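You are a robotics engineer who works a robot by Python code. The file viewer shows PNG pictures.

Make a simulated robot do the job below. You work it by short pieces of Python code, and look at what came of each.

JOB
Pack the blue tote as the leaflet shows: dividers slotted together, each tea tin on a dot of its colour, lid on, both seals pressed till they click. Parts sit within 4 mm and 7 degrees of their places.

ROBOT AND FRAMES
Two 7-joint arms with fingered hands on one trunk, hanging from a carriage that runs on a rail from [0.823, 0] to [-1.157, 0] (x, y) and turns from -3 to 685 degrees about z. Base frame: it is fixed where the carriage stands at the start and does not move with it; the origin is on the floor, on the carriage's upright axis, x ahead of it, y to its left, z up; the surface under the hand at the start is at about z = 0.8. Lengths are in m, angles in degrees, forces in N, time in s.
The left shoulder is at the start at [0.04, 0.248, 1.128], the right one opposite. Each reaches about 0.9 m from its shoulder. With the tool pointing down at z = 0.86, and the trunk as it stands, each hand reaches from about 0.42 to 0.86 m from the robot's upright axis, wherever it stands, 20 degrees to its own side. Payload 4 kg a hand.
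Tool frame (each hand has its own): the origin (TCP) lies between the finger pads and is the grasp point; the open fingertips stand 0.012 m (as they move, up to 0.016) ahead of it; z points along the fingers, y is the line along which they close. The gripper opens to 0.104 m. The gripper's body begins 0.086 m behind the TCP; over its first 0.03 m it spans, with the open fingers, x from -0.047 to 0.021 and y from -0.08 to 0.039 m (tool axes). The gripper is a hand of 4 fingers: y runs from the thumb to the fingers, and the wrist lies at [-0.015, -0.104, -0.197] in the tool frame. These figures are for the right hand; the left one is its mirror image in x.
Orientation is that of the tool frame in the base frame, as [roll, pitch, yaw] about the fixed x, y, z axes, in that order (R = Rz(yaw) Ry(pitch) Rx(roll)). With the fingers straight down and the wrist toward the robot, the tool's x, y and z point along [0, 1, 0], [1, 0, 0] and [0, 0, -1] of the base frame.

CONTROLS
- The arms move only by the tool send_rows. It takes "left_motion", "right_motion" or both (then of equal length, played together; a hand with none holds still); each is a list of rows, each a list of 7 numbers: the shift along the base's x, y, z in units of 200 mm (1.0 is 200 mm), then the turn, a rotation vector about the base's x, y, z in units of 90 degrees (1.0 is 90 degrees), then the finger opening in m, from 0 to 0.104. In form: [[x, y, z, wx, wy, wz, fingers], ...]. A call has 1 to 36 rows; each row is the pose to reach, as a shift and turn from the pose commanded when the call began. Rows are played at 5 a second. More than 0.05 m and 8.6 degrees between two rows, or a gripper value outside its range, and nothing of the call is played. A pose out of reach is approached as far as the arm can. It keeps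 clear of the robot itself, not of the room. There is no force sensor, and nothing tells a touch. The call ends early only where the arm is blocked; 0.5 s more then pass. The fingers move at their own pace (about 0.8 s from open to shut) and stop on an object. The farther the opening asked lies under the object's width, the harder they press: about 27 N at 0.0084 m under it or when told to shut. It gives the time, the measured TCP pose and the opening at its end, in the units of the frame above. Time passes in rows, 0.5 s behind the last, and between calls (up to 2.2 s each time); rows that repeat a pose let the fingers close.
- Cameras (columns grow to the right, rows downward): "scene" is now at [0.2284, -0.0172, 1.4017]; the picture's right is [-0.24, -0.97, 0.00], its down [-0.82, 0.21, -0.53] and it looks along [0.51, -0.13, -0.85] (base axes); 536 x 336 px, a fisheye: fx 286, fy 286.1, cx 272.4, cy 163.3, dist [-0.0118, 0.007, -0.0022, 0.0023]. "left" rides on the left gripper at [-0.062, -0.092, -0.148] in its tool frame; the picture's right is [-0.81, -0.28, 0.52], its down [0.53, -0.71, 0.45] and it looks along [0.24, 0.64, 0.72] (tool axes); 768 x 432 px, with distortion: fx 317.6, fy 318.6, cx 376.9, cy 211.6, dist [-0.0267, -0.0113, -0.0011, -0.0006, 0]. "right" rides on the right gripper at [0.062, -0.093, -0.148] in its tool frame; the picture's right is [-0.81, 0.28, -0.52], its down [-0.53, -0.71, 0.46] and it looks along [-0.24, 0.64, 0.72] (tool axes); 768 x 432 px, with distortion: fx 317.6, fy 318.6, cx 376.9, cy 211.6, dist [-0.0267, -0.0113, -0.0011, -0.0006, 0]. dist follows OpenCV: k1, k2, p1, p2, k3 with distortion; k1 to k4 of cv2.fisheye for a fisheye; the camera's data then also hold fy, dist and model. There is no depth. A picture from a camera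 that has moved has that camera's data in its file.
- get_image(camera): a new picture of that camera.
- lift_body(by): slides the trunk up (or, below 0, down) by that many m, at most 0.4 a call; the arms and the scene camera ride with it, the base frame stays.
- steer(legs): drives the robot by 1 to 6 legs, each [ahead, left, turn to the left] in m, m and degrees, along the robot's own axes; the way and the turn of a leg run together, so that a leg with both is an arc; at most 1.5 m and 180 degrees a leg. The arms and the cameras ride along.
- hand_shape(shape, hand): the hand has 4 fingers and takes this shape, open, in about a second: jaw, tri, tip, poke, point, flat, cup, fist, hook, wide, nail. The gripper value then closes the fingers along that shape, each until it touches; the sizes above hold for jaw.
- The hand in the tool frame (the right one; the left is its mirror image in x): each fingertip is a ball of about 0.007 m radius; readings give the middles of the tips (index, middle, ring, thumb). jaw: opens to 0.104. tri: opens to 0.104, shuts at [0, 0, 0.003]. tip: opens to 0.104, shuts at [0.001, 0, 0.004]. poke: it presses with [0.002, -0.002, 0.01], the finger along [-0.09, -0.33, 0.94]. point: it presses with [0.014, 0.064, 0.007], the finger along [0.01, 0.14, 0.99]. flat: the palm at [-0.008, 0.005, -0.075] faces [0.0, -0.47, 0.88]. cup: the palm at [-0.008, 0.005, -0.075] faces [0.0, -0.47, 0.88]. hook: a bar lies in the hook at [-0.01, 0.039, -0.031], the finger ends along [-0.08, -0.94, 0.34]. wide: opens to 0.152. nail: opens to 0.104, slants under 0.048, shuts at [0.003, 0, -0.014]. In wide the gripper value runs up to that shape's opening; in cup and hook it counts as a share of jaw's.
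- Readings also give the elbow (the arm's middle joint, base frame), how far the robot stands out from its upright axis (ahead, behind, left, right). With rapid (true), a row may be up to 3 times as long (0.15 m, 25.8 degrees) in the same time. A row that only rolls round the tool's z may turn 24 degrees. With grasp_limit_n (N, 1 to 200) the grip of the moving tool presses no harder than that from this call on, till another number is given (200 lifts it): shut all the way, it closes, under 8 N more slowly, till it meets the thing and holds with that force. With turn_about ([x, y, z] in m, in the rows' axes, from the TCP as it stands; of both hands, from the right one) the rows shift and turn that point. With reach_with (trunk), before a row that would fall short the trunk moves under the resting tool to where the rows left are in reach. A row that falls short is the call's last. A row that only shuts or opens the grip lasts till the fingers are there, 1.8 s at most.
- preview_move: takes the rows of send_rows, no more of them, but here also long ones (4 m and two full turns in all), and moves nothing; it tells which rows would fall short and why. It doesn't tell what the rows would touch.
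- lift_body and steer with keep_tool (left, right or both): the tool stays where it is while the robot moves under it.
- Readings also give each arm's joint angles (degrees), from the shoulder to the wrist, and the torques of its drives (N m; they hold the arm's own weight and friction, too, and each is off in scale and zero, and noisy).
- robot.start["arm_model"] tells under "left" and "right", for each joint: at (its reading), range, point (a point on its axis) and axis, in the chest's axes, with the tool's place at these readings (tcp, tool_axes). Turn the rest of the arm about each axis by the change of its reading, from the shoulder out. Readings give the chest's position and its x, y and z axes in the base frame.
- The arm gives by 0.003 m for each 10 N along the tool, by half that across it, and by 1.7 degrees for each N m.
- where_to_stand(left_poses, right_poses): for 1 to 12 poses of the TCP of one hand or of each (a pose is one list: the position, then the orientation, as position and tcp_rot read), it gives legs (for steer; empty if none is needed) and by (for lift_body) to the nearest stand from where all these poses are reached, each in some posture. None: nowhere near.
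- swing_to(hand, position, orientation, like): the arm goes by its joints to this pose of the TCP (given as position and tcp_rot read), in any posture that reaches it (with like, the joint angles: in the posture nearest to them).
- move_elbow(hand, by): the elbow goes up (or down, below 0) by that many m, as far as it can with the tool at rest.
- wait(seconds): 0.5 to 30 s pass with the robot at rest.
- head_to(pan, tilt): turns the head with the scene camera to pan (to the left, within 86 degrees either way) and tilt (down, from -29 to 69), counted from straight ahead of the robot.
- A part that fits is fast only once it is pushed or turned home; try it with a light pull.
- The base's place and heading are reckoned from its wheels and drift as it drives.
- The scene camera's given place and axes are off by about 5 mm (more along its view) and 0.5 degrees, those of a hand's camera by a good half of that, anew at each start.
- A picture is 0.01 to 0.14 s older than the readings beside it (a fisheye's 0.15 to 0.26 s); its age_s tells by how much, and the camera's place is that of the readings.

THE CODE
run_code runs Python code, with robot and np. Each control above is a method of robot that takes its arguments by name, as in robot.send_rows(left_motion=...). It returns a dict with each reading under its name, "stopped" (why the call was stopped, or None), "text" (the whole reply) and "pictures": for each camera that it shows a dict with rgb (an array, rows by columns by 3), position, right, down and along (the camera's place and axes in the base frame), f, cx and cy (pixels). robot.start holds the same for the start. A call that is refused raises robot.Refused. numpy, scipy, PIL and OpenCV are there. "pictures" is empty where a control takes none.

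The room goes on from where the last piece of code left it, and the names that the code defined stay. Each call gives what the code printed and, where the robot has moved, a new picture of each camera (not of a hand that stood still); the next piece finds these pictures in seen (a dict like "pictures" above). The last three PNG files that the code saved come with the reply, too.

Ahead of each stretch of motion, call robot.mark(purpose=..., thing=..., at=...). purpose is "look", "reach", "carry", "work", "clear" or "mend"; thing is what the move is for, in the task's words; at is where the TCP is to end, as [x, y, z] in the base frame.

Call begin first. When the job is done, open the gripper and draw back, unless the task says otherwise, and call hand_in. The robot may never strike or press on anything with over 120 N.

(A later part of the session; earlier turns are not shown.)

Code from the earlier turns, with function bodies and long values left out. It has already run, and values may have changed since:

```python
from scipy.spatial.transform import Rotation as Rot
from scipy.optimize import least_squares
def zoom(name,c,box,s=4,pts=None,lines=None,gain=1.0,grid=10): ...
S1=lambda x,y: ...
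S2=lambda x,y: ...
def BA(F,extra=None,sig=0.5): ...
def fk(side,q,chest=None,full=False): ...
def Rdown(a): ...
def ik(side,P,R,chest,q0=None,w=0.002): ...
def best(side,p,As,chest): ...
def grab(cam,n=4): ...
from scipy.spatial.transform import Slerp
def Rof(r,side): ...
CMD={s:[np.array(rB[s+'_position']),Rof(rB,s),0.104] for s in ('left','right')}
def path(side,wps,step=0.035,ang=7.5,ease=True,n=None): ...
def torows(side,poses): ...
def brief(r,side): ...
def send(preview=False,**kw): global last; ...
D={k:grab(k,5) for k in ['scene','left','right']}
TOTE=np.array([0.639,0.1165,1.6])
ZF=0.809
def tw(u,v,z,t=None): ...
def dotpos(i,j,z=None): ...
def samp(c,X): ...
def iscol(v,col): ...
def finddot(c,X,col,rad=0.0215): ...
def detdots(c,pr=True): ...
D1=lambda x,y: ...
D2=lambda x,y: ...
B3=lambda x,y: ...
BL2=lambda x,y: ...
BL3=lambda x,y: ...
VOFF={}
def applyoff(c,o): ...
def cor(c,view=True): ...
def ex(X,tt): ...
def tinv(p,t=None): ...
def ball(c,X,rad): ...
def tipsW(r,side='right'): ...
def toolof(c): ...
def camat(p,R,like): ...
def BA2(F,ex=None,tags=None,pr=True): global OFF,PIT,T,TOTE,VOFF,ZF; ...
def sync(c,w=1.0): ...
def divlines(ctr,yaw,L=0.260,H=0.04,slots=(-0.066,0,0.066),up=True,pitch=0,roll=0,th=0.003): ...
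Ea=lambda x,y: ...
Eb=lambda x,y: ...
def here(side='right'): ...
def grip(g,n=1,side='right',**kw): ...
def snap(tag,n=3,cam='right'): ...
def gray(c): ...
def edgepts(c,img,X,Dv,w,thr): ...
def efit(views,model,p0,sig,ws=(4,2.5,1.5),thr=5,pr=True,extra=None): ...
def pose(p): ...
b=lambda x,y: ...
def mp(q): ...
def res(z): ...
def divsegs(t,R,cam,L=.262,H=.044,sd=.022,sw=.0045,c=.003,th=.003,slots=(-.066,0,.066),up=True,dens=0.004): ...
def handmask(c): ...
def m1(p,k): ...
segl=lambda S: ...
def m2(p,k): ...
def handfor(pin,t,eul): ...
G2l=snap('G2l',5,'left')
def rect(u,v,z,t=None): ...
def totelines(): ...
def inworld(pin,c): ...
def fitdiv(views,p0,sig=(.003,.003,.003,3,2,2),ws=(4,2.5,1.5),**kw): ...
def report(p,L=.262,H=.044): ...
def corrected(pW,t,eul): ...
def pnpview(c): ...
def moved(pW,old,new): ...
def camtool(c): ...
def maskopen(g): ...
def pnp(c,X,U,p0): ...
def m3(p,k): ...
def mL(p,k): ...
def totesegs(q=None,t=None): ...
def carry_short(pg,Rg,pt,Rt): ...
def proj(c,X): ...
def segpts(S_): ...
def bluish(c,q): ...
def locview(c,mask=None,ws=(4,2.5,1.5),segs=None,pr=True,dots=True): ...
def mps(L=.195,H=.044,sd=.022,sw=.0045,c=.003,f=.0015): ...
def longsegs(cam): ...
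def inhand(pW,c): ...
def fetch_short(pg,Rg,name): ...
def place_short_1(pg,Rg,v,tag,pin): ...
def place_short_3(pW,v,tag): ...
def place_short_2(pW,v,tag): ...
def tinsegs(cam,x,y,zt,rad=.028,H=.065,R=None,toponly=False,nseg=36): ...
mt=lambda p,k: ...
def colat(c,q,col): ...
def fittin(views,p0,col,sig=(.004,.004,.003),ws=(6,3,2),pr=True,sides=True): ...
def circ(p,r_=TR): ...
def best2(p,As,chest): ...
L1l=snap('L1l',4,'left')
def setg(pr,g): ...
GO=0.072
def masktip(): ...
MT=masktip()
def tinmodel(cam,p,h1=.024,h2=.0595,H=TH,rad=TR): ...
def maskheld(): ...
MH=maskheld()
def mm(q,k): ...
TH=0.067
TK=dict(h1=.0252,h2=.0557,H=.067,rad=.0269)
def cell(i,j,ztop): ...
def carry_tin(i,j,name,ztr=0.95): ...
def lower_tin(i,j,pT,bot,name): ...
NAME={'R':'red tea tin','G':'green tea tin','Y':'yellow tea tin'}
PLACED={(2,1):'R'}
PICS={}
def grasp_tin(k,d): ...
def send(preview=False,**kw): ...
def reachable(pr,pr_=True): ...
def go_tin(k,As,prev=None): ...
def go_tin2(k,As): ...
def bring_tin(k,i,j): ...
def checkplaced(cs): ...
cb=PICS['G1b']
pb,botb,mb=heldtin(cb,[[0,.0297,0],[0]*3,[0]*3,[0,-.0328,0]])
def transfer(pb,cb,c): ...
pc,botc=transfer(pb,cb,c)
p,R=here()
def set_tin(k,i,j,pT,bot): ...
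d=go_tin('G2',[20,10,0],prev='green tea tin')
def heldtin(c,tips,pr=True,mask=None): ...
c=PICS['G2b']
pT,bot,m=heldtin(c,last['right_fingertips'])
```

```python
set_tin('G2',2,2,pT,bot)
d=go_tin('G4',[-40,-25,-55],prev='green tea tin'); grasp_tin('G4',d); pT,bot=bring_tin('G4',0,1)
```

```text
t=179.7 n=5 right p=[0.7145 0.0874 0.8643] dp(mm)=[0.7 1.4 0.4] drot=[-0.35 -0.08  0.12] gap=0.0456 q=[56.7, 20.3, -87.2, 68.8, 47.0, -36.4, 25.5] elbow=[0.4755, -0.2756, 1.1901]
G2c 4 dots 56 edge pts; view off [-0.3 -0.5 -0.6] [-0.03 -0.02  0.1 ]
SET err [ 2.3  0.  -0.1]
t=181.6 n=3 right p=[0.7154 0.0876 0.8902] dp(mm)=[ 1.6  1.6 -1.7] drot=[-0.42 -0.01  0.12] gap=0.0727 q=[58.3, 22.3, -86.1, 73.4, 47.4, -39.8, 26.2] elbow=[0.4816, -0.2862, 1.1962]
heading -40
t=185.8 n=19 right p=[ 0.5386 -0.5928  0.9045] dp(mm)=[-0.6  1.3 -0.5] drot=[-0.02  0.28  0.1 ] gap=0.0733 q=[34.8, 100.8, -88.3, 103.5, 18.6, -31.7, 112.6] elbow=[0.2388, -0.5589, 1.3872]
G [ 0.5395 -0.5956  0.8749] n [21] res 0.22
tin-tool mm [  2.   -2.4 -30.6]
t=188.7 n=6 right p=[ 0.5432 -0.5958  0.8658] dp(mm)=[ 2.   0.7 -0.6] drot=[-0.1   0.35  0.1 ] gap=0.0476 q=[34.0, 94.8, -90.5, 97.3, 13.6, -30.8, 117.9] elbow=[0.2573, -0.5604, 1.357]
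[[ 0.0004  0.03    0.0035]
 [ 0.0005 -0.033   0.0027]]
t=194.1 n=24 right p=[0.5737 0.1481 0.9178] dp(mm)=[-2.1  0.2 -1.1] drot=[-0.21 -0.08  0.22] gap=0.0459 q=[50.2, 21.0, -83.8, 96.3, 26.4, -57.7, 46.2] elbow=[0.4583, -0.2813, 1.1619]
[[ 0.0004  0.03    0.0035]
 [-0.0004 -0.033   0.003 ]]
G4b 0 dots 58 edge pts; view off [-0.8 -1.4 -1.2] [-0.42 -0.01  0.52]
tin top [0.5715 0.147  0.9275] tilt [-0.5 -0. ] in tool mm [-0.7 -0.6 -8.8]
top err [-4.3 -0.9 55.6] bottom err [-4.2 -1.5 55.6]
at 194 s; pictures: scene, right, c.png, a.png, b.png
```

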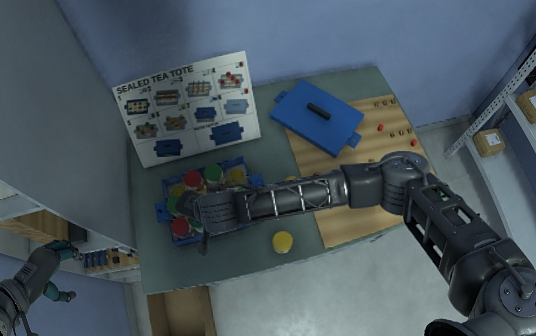

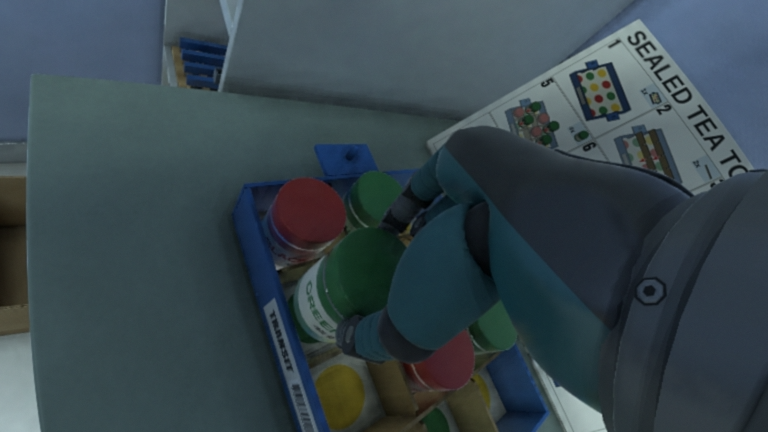

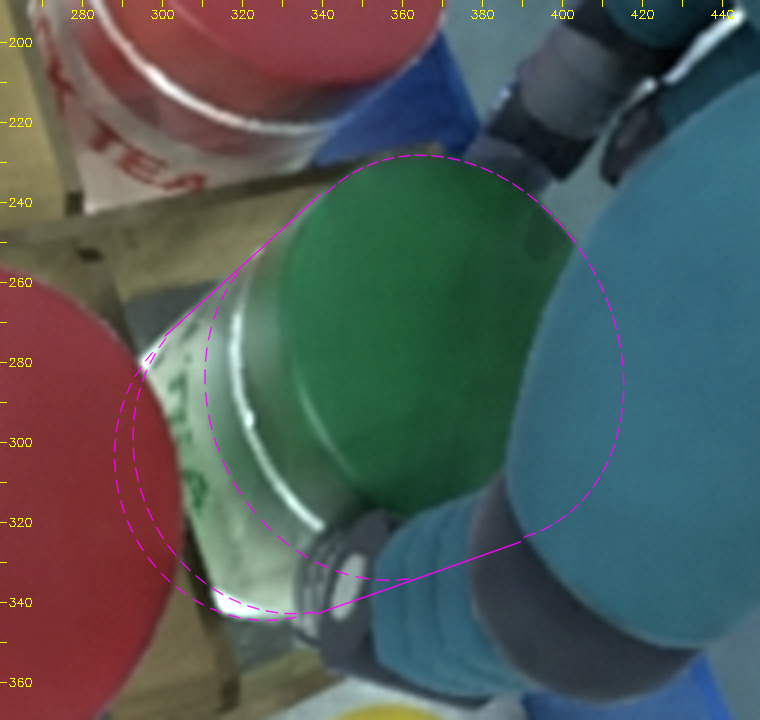

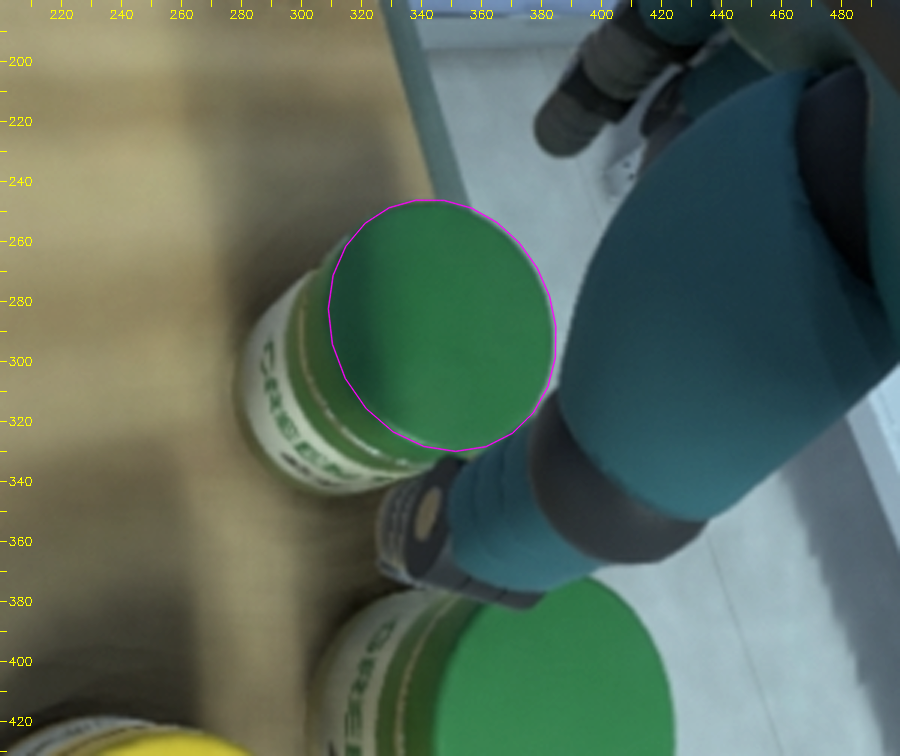

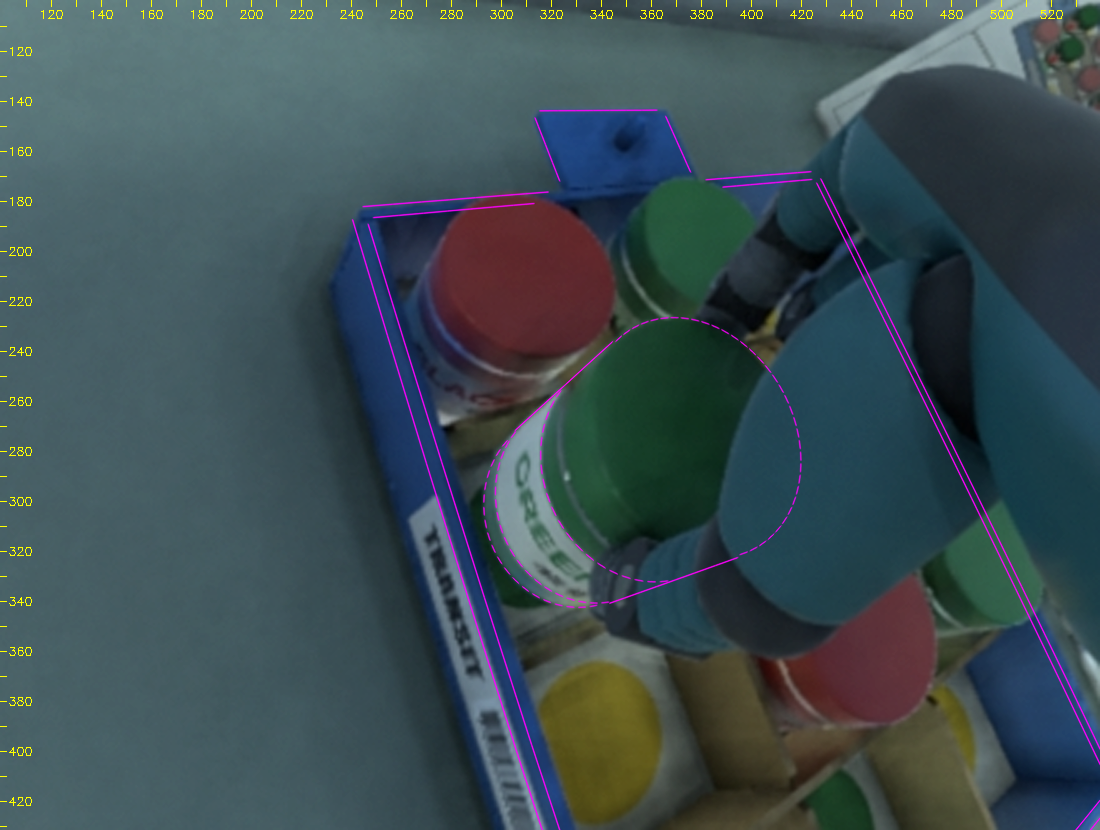

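```python
_ts=totesegs
def totesegs2():
    S_=_ts(); a,b,w=.103,.136,.004; z=ZF+.0462
    out=[]
    for s in S_:
        q0,q1=tinv(s[0]),tinv(s[1])
        if abs(q0[0]+a)<1e-4 and abs(q1[0]+a)<1e-4:   # near outer edge: skip the stretch with the label
            out+=[(tw(-a,-.132,z),tw(-a,-.06,z),9),(tw(-a,.06,z),tw(-a,.132,z),9)]
        else: out.append(s)
    out.append((tw(-a,-.13,ZF-.004),tw(-a,.13,ZF-.004),12)); return out
c=PICS['G4b']
VOFF[c['tag']]=np.zeros(6); pT,bot,m=heldtin(c,last['right_fingertips']); print('no view fit',np.round((pT[:3]-cell(0,1,ZF+TH))*1000,1))
zoom('a.png',cor(c),(220,120,560,432),4,lines=segl(totesegs2()),gain=1.8)
locview(c,MH,ws=(3,2,1.5),segs=totesegs2()[:-1]); pT,bot,m=heldtin(c,last['right_fingertips']); print(np.round((pT[:3]-cell(0,1,ZF+TH))*1000,1))
zoom('b.png',cor(c),(220,120,560,432),4,lines=segl(totesegs2()),gain=1.8)
```

```text
tin top [0.5732 0.1469 0.927 ] tilt [-0.5 -0.4] in tool mm [-0.7 -0.6 -8.8]
no view fit [-2.6 -1.  55.1]
G4b 0 dots 54 edge pts; view off [-0.6 -1.5 -0.9] [-0.43 -0.03  0.48]
tin top [0.5718 0.1471 0.9274] tilt [-0.5 -0. ] in tool mm [-0.7 -0.6 -8.8]
[-4.  -0.8 55.5]
at 194 s; pictures: a.png, b.png
```

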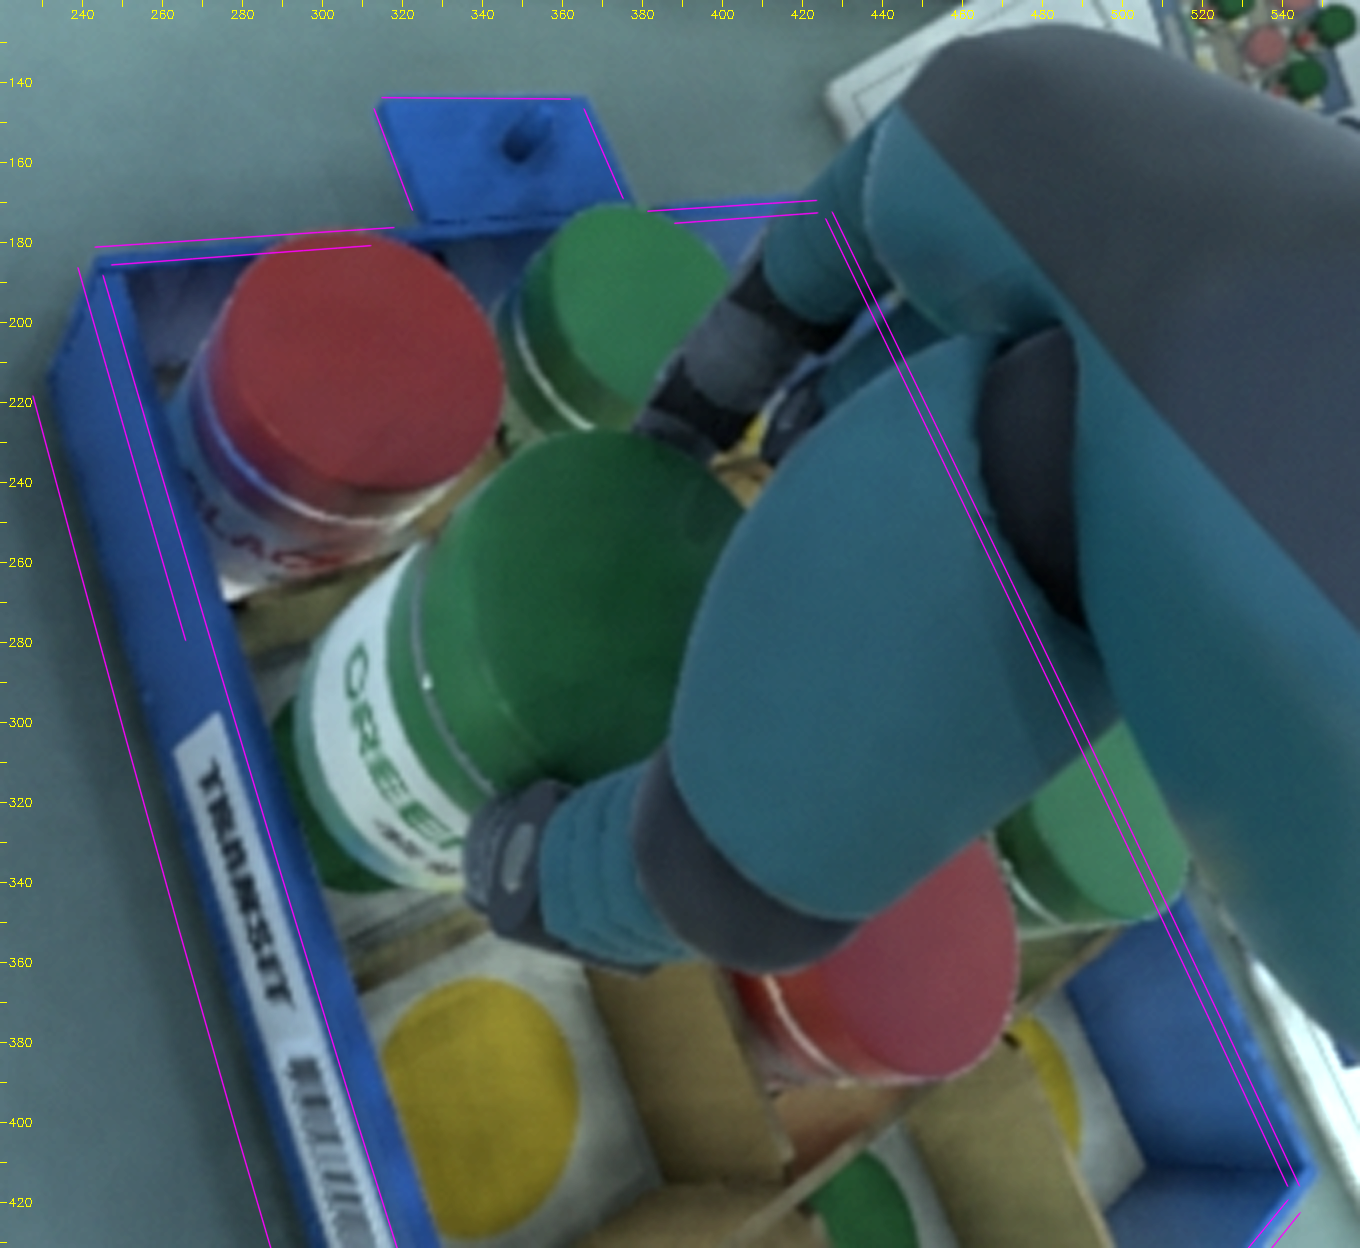

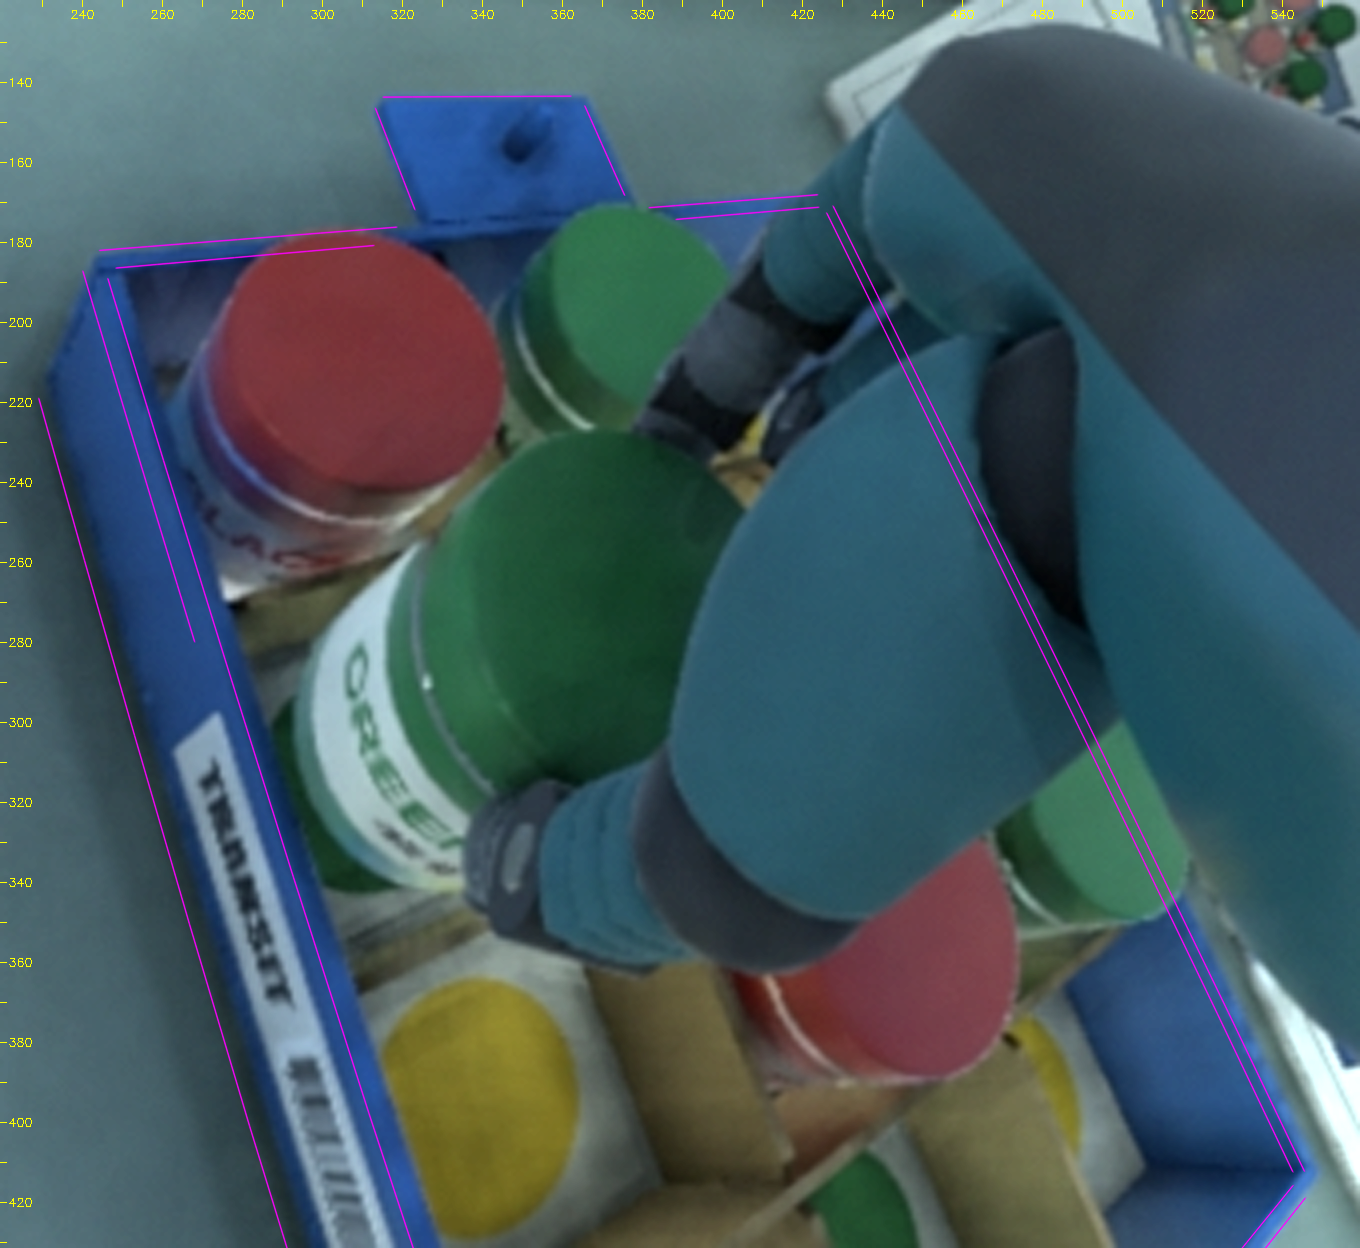

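```python
def fittote(cs,masks=None,ws=(5,3,2),t0=None,pr=True):
    t0=TOTE.copy() if t0 is None else np.array(t0); t=t0.copy(); sg=np.array([.004,.004,1.5])
    for w in ws:
        M=[]
        for k,c in enumerate(cs):
            X,Dv=segpts(_ts(t=t)); ww=w if c['name']=='right' else max(1.5,w/2); q,n,ok=edgepts(cor(c),gray(c),X,Dv,ww,4)
            ok&=bluish(c,q+2*n)^bluish(c,q-2*n)
            if masks and masks[k] is not None:
                qi=np.clip(np.round(q).astype(int),0,[767,431]); ok&=~masks[k][qi[:,1],qi[:,0]]
            M.append((cor(c),q,n,ok))
        def res(z):
            X=segpts(_ts(t=t0+z*sg))[0]; return np.concatenate([z]+[((proj(cc,X)-q)*n).sum(1)[ok]/0.6 for cc,q,n,ok in M])
        s=least_squares(res,(t-t0)/sg,loss='soft_l1'); t=t0+s.x*sg
    if pr: print([c['tag'] for c in cs],'tote shift mm',np.round((t-TOTE)[:2]*1000,1),'deg',np.round(t[2]-TOTE[2],2),'n',[int(m[3].sum()) for m in M],'res',np.round(np.median(np.abs(s.fun[3:]))*.6,2))
    return t
Ql=snap('Ql',4,'left'); Qs=snap('Qs',4,'scene')
for c in (G2l,L1l,Ql,D['scene'],Qs): fittote([c])
for k in ('R2b','R3b','R3c','R4b','R4c','G1b','G1c','G2z','G2b','G2c','G4z','G4b'):
    c=PICS[k]; VOFF[c['tag']]=np.zeros(6); fittote([c],[MH],ws=(8,4,2))
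zoom('a.png',cor(Ql),(390,40,630,260),6,lines=segl(_ts()),gain=1.1)
```

```text
['G2l'] tote shift mm [0.  0.7] deg 0.16 n [78] res 0.32
['L1l'] tote shift mm [ 2.6 -0.5] deg 0.25 n [124] res 0.39
['Ql'] tote shift mm [1.8 0.2] deg -0.64 n [63] res 0.7
['Ds'] tote shift mm [ 0.7 -0.4] deg -0.03 n [171] res 0.42
['Qs'] tote shift mm [6.3 2.4] deg 1.32 n [98] res 0.33
['R2b'] tote shift mm [-0.4 -0.7] deg -0.06 n [37] res 0.24
['R3b'] tote shift mm [-0.9  0. ] deg -0.09 n [83] res 0.54
['R3c'] tote shift mm [-0.8  0.4] deg -0.02 n [72] res 0.52
['R4b'] tote shift mm [ 0.2 -0.1] deg 0.35 n [72] res 0.5
['R4c'] tote shift mm [ 0.2 -0.5] deg 0.24 n [54] res 0.24
['G1b'] tote shift mm [-0.2  0.2] deg 0.62 n [48] res 0.44
['G1c'] tote shift mm [-1.3 -0.6] deg 0.4 n [45] res 0.41
['G2z'] tote shift mm [-0.3 -1. ] deg 0.35 n [54] res 0.31
['G2b'] tote shift mm [-0.4  1.1] deg 0.22 n [47] res 0.2
['G2c'] tote shift mm [ 0.4 -1.3] deg 0.03 n [44] res 0.35
['G4z'] tote shift mm [5.3 1.6] deg 1.22 n [49] res 0.21
['G4b'] tote shift mm [2.9 0.5] deg 0.98 n [46] res 0.22
at 194 s; pictures: a.png
```

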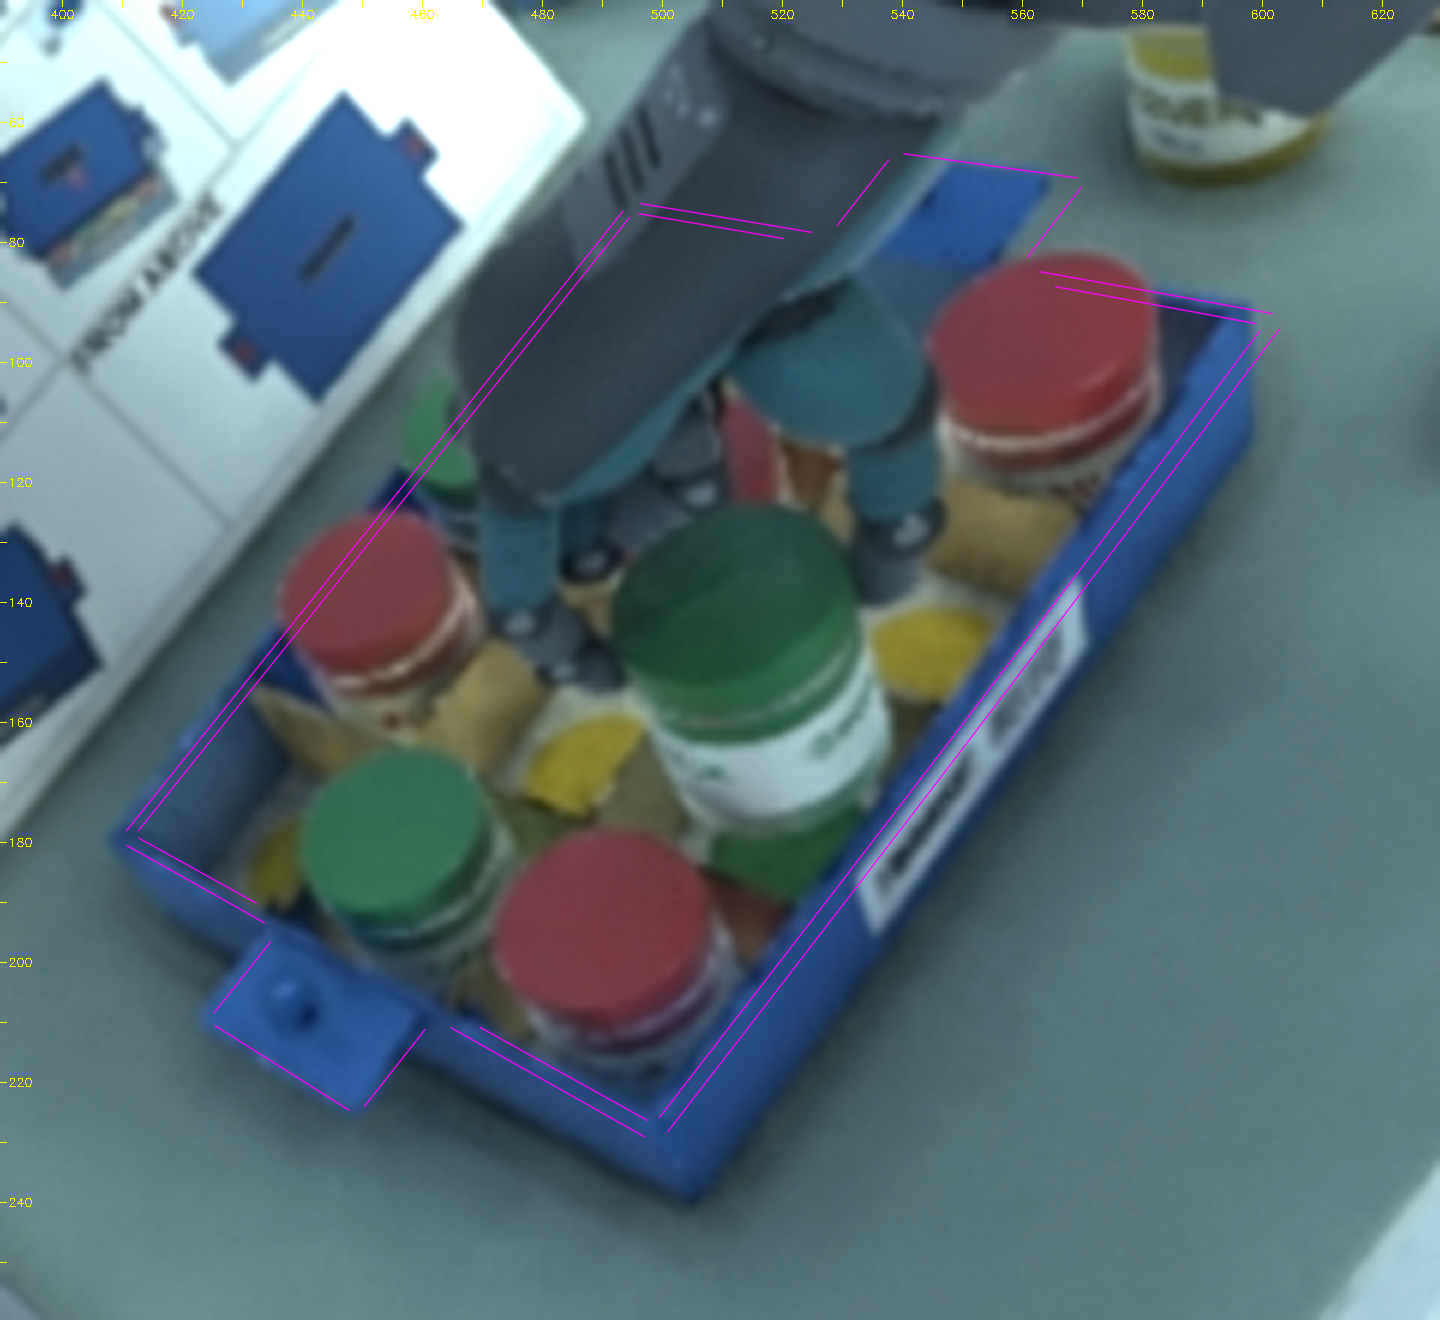

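```python
T0=TOTE.copy(); tg=T0+[.0045,.0012,1.2]
for c,mk in ((Ql,None),(Qs,None),(PICS['G4z'],MT),(PICS['G4b'],MH)): fittote([c],[mk],t0=tg,ws=(4,2.5,2))
tn=fittote([Ql,Qs,PICS['G4z'],PICS['G4b']],[None,None,MT,MH],t0=tg,ws=(4,2.5,2))
TOTE=tn; AT=45+TOTE[2]; print(TOTE)
totesegs=lambda q=None,t=None:_ts(t=t)
for c,mk in ((PICS['G4z'],MT),(PICS['G4b'],MH),(Ql,None)): locview(c,mk,ws=(3,2,1.5)); c['mask']=mk
for cs in ([PICS['G4z']],[PICS['G4b']],[Ql]): checkplaced(cs)
c=PICS['G4b']; pT,bot,m=heldtin(c,last['right_fingertips']); print(np.round((pT[:3]-cell(0,1,ZF+TH))*1000,1))
zoom('a.png',cor(c),(220,120,560,432),4,lines=segl(_ts())+[circ(cell(i,j,ZF+TH)) for i,j in PLACED],gain=1.8)
zoom('b.png',cor(PICS['G4z']),(0,30,500,432),3,lines=segl(_ts())+[circ(cell(i,j,ZF+TH)) for i,j in PLACED],gain=1.8)
```

```text
['Ql'] tote shift mm [5.3 1. ] deg 0.96 n [85] res 0.64
['Qs'] tote shift mm [6.6 2.3] deg 1.35 n [97] res 0.31
['G4z'] tote shift mm [5.3 1.7] deg 1.22 n [49] res 0.21
['G4b'] tote shift mm [2.9 0.5] deg 0.99 n [45] res 0.2
['Ql', 'Qs', 'G4z', 'G4b'] tote shift mm [5.6 1.3] deg 1.3 n [83, 95, 49, 42] res 0.48
[0.6483 0.1181 2.9453]
G4z 3 dots 62 edge pts; view off [0.2 0.8 0.8] [ 0.17 -0.04 -0.04]
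G4b 0 dots 70 edge pts; view off [-0.7  0.1  0.1] [ 0.1  -0.06 -0.06]
Ql 0 dots 94 edge pts; view off [ 0.4  0.5 -0.1] [-0.08  0.05 -0.14]
(2, 1) R [ 0.6 -0.7]; (0, 0) R [-0.7 -0.7]; (1, 2) R [-1.5  0.6]; (0, 3) R [-0. -0.]; (1, 0) G [2.2 0.6]; (2, 2) G [1.2 0.5]; 
(2, 1) R [0. 0.]; (0, 0) R [-0.8 -0.3]; (1, 2) R [-1.4  1.7]; (0, 3) R [-0. -0.]; (1, 0) G [1.2 0.3]; (2, 2) G [ 0. -0.]; 
(2, 1) R [ 0.  -1.6]; (0, 0) R [-1.1 -0.4]; (1, 2) R [-0. -0.]; (0, 3) R [-1.  -0.2]; (1, 0) G [2.5 0.5]; (2, 2) G [ 1.8 -0.8]; 
tin top [0.5728 0.1474 0.9265] tilt [-0.4 -0.4] in tool mm [-0.7 -0.6 -8.8]
[-7.9 -0.2 54.6]
at 194 s; pictures: a.png, b.png
```

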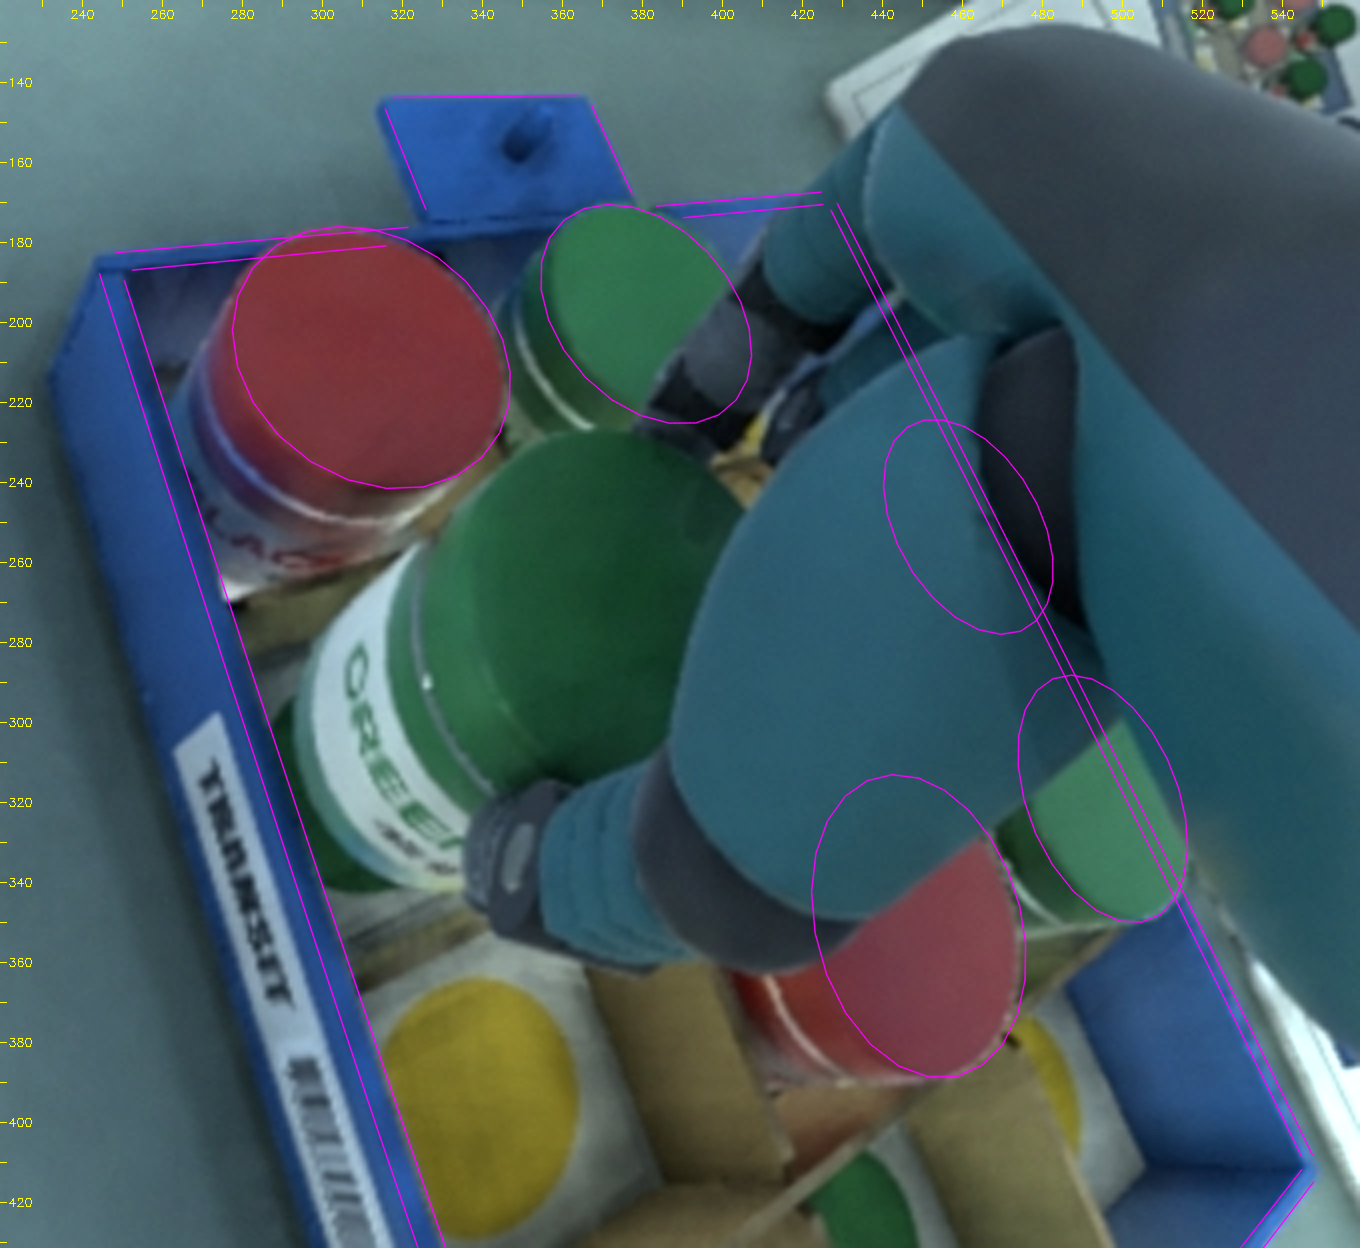

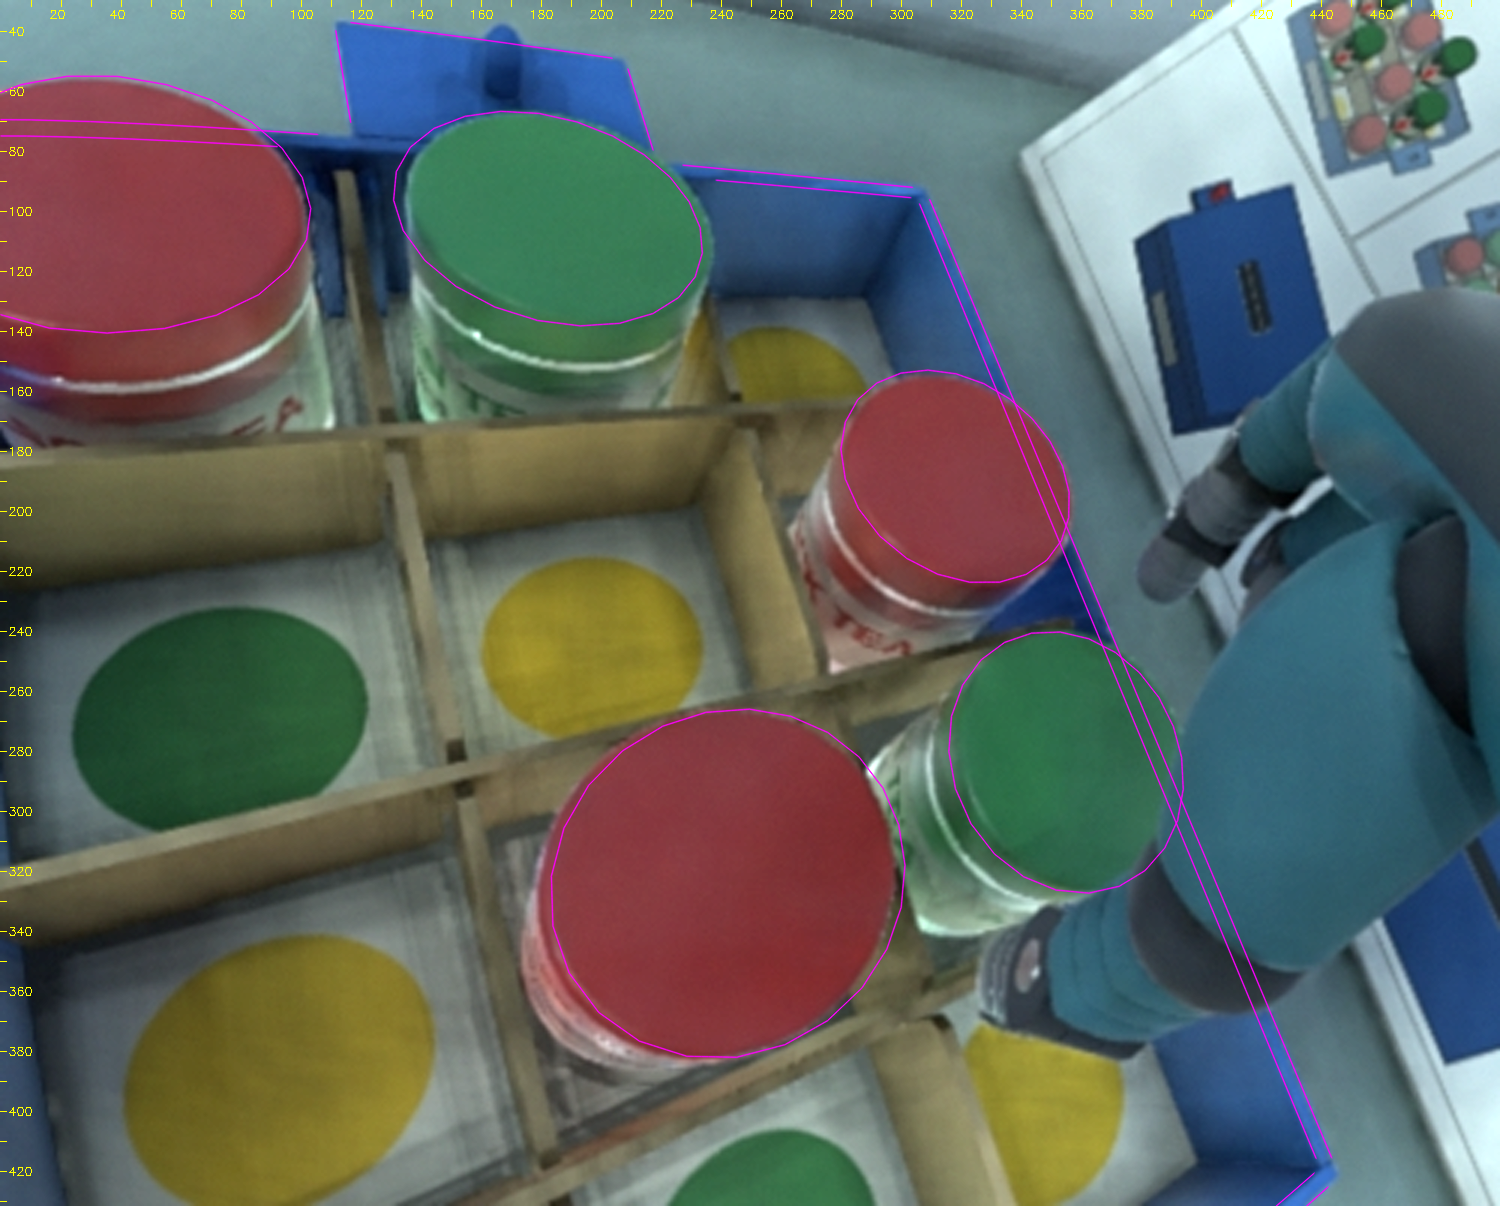

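```python
GR=0.062; DZ=0.0055
def set_tin(k,i,j,pT,bot,adj=(0,0),lim=0.007):
    cb=PICS[k+'b']; e=(pT[:3]+bot)/2-cell(i,j,ZF+TH/2)+np.r_[adj,0]; assert np.hypot(e[0],e[1])<lim and np.hypot(*pT[3:5])<2.5 and 0.049<e[2]<0.064
    p,R=here(); ih=pT[2]-camtool(cb)[0][2]; tgt=np.r_[p[:2]-0.85*e[:2]+[0.0002,0],ZF+TH-ih+0.0002]
    robot.mark(purpose='carry',thing=NAME[k[0]],at=list(tgt))
    r=send(right=path('right',[(np.r_[tgt[:2],p[2]-0.004],R,0,0.005),(tgt+[0,0,0.008],R,0,0.02),(tgt,R,0,0.009)]))
    c=snap(k+'c',3); PICS[k+'c']=c; locview(c,MH); pc,botc=transfer(pT,cb,c); e=(pc[:3]+botc)/2-cell(i,j,ZF+TH/2)
    print('SET err',np.round(e*1000,1)); PLACED[(i,j)]=k[0]
    zoom('c.png',cor(c),(200,140,480,400),4,lines=segl(tinmodel(cor(c)['position'],pc,**TK))+segl(_ts()),gain=1.8)
    assert np.hypot(e[0],e[1])<0.0026 and abs(e[2])<0.003
set_tin('G4',0,1,pT,bot,adj=(0.0008,0),lim=0.009)
```

```text
t=195.8 n=6 right p=[0.5824 0.1488 0.8616] dp(mm)=[ 0.5  0.5 -1.7] drot=[-0.14 -0.15  0.22] gap=0.0458 q=[47.4, 18.6, -85.8, 87.5, 23.6, -50.4, 46.0] elbow=[0.4473, -0.2676, 1.1445]
G4c 0 dots 53 edge pts; view off [-0.4  0.3 -1.4] [-0.08  0.   -0.04]
SET err [-0.5 -0.6  1.4]
at 196 s; pictures: scene, right, c.png
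```

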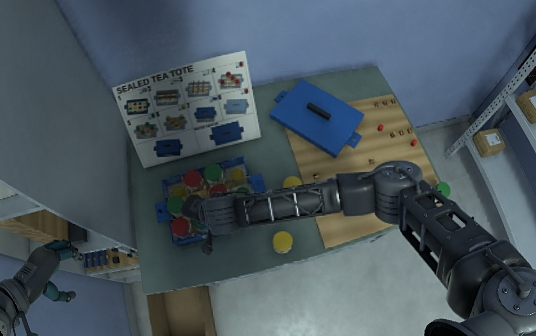

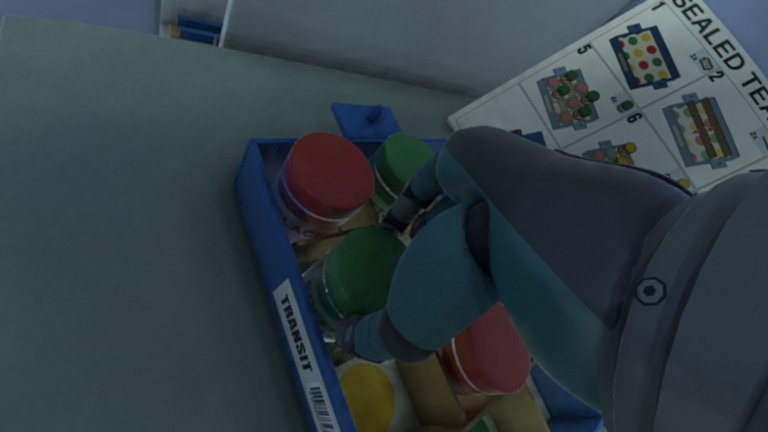

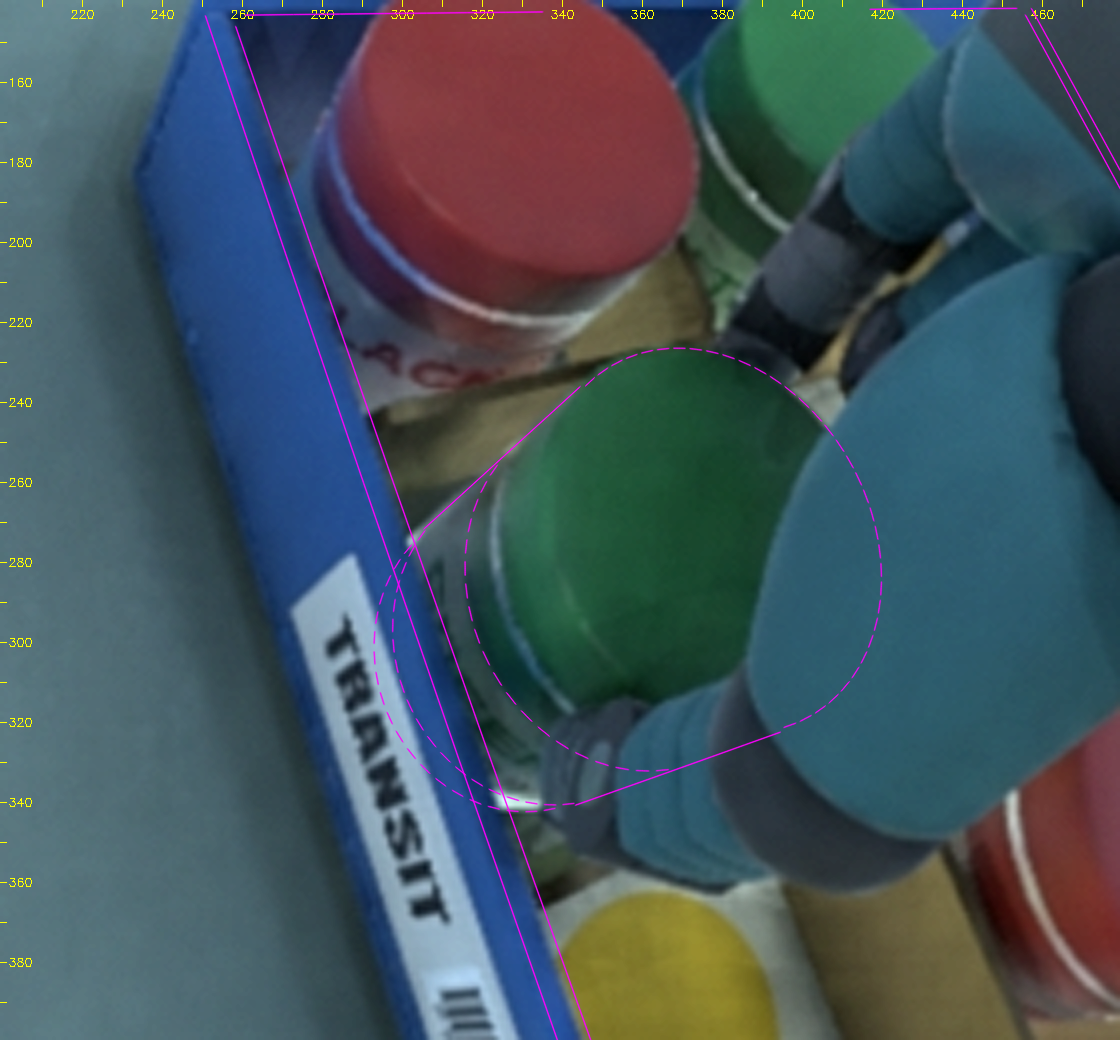

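```python
IH=DZ+0.0007
def heldtin(c,tips,pr=True,mask=None):
    c['mask']=MH if mask is None else mask; cc=cor(c); pt_,Rt_=camtool(c); tips=np.array(tips); mid=(tips[0]+tips[3])/2
    p0=np.r_[pt_+Rt_@np.array([0,mid[1]+0.0008,-IH]),0,0]
    def extra(p):
        t=np.array(p[:3]); R=Rot.from_euler('xy',p[3:5],degrees=True).as_matrix(); g=Rt_.T@(t+R@[0,0,-IH-.0035]-pt_)
        return [(g[1]-mid[1]-0.0008)/0.0005,(p[2]-p0[2])/0.0008]
    m=lambda p,k:tinmodel(cc['position'],p,**TK)
    def m0(p,k):
        S_=m(p,k); return S_[:36]+S_[76:]
    p=efit([(cc,c)],m0,p0,[.003,.003,.002,1.5,1.5],ws=(4,2.5),pr=False,extra=extra)
    p=efit([(cc,c)],m,p,[.002,.002,.002,1,1],ws=(2,1.5),pr=False,extra=extra)
    R=Rot.from_euler('xy',p[3:5],degrees=True).as_matrix(); bot=p[:3]+R@[0,0,-TH]
    if pr: print('tin top',np.round(p[:3],4),'tilt',np.round(p[3:5],1),'in tool mm',np.round(Rt_.T@(p[:3]-pt_)*1000,1))
    return p,bot,m
def carry_tin(i,j,name,ztr=0.953):
    p,R=here(); tgt=cell(i,j,ZF+TH+0.046+0.010)-[0,0,IH]; Rt=Rdown(AT)
    robot.mark(purpose='carry',thing=name,at=list(cell(i,j,ZF+TH-IH)))
    d=tgt-p; d[2]=0; d/=np.linalg.norm(d); Rs=Slerp([0,1],Rot.from_matrix([R,Rt]))
    return path('right',[(p+[0,0,0.02],R,0,0.02),(np.r_[(p+0.004*d)[:2],ztr-0.012],R,0,0.035),(np.r_[(p+0.05*d)[:2],ztr],Rs(0.12).as_matrix(),0,0.04),(np.r_[(tgt-0.04*d)[:2],ztr],Rs(0.95).as_matrix(),0,0.045),(np.r_[tgt[:2],ztr-0.012],Rt,0,0.03),(tgt,Rt,0,0.02)])
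def release(prev,k):
    p,R=here(); robot.mark(purpose='clear',thing=prev,at=list(p+[0,0,0.03]))
    send(right=[(p,R,GR),(p+[0,0,0.008],R,GR),(p+[0,0,0.028],R,GR)]); CMD['right'][2]=GO
    c0=snap(k+'z',3); PICS[k+'z']=c0; c0['mask']=MT; fittote([c0],[MT],ws=(6,3,2)); locview(c0,MT,pr=False)
def go_tin(k,As,prev=None):
    release(prev,k); return go_tin2(k,As)
d=go_tin('G3',[-40,-25,-55],prev='green tea tin'); grasp_tin('G3',d); pT,bot=bring_tin('G3',1,3)
checkplaced([PICS['G3b']])
```

```text
t=197.5 n=3 right p=[0.5813 0.148  0.8909] dp(mm)=[-0.6 -0.3 -0.4] drot=[-0.14 -0.15  0.22] gap=0.0656 q=[48.9, 19.8, -84.5, 91.6, 25.3, -54.0, 45.5] elbow=[0.4524, -0.2742, 1.1547]
['G3z'] tote shift mm [-3.1  0.6] deg -0.18 n [41] res 0.21
heading -40
t=202.1 n=21 right p=[ 0.4614 -0.5952  0.9063] dp(mm)=[ 0.1  0.6 -0.9] drot=[0.04 0.36 0.2 ] gap=0.0752 q=[25.2, 108.6, -90.4, 112.0, -1.4, -30.6, 134.8] elbow=[0.2249, -0.5573, 1.4263]
G [ 0.4616 -0.5953  0.8745] n [21] res 0.19
tin-tool mm [  2.2  -0.7 -32. ]
t=205.3 n=6 right p=[ 0.4628 -0.5954  0.8695] dp(mm)=[-0.8  1.1 -0.1] drot=[-0.04  0.42  0.2 ] gap=0.0462 q=[25.8, 102.4, -92.9, 106.7, -5.0, -31.6, 138.2] elbow=[0.238, -0.5585, 1.39]
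[[-0.0009  0.0286  0.0037]
 [-0.0001 -0.0325  0.0035]]
t=209.8 n=20 right p=[0.6524 0.0197 0.9207] dp(mm)=[-1.   0.5 -1. ] drot=[-0.06 -0.22 -0.05] gap=0.0455 q=[43.6, 37.0, -69.5, 97.7, 39.4, -50.1, 23.0] elbow=[0.4259, -0.3717, 1.1681]
[[-0.0009  0.0286  0.0037]
 [-0.0006 -0.033   0.0035]]
G3b 0 dots 120 edge pts; view off [ 0.3 -0.2  1.3] [ 0.12 -0.03 -0.07]
tin top [0.6535 0.0185 0.9252] tilt [ 0.  -0.7] in tool mm [-1.1 -1.  -5. ]
top err [ 0.1 -0.7 53.3] bottom err [ 0.9 -0.6 53.3]
(2, 1) R [ 0.4 -1. ]; (0, 0) R [-0.2 -0.6]; (1, 2) R [-1.5  0.1]; (0, 3) R [-1.6 -0.3]; (1, 0) G [2.5 0.2]; (2, 2) G [1.7 0. ]; (0, 1) G [1.1 0.5];
at 210 s; pictures: scene, right, a.png, b.png
```

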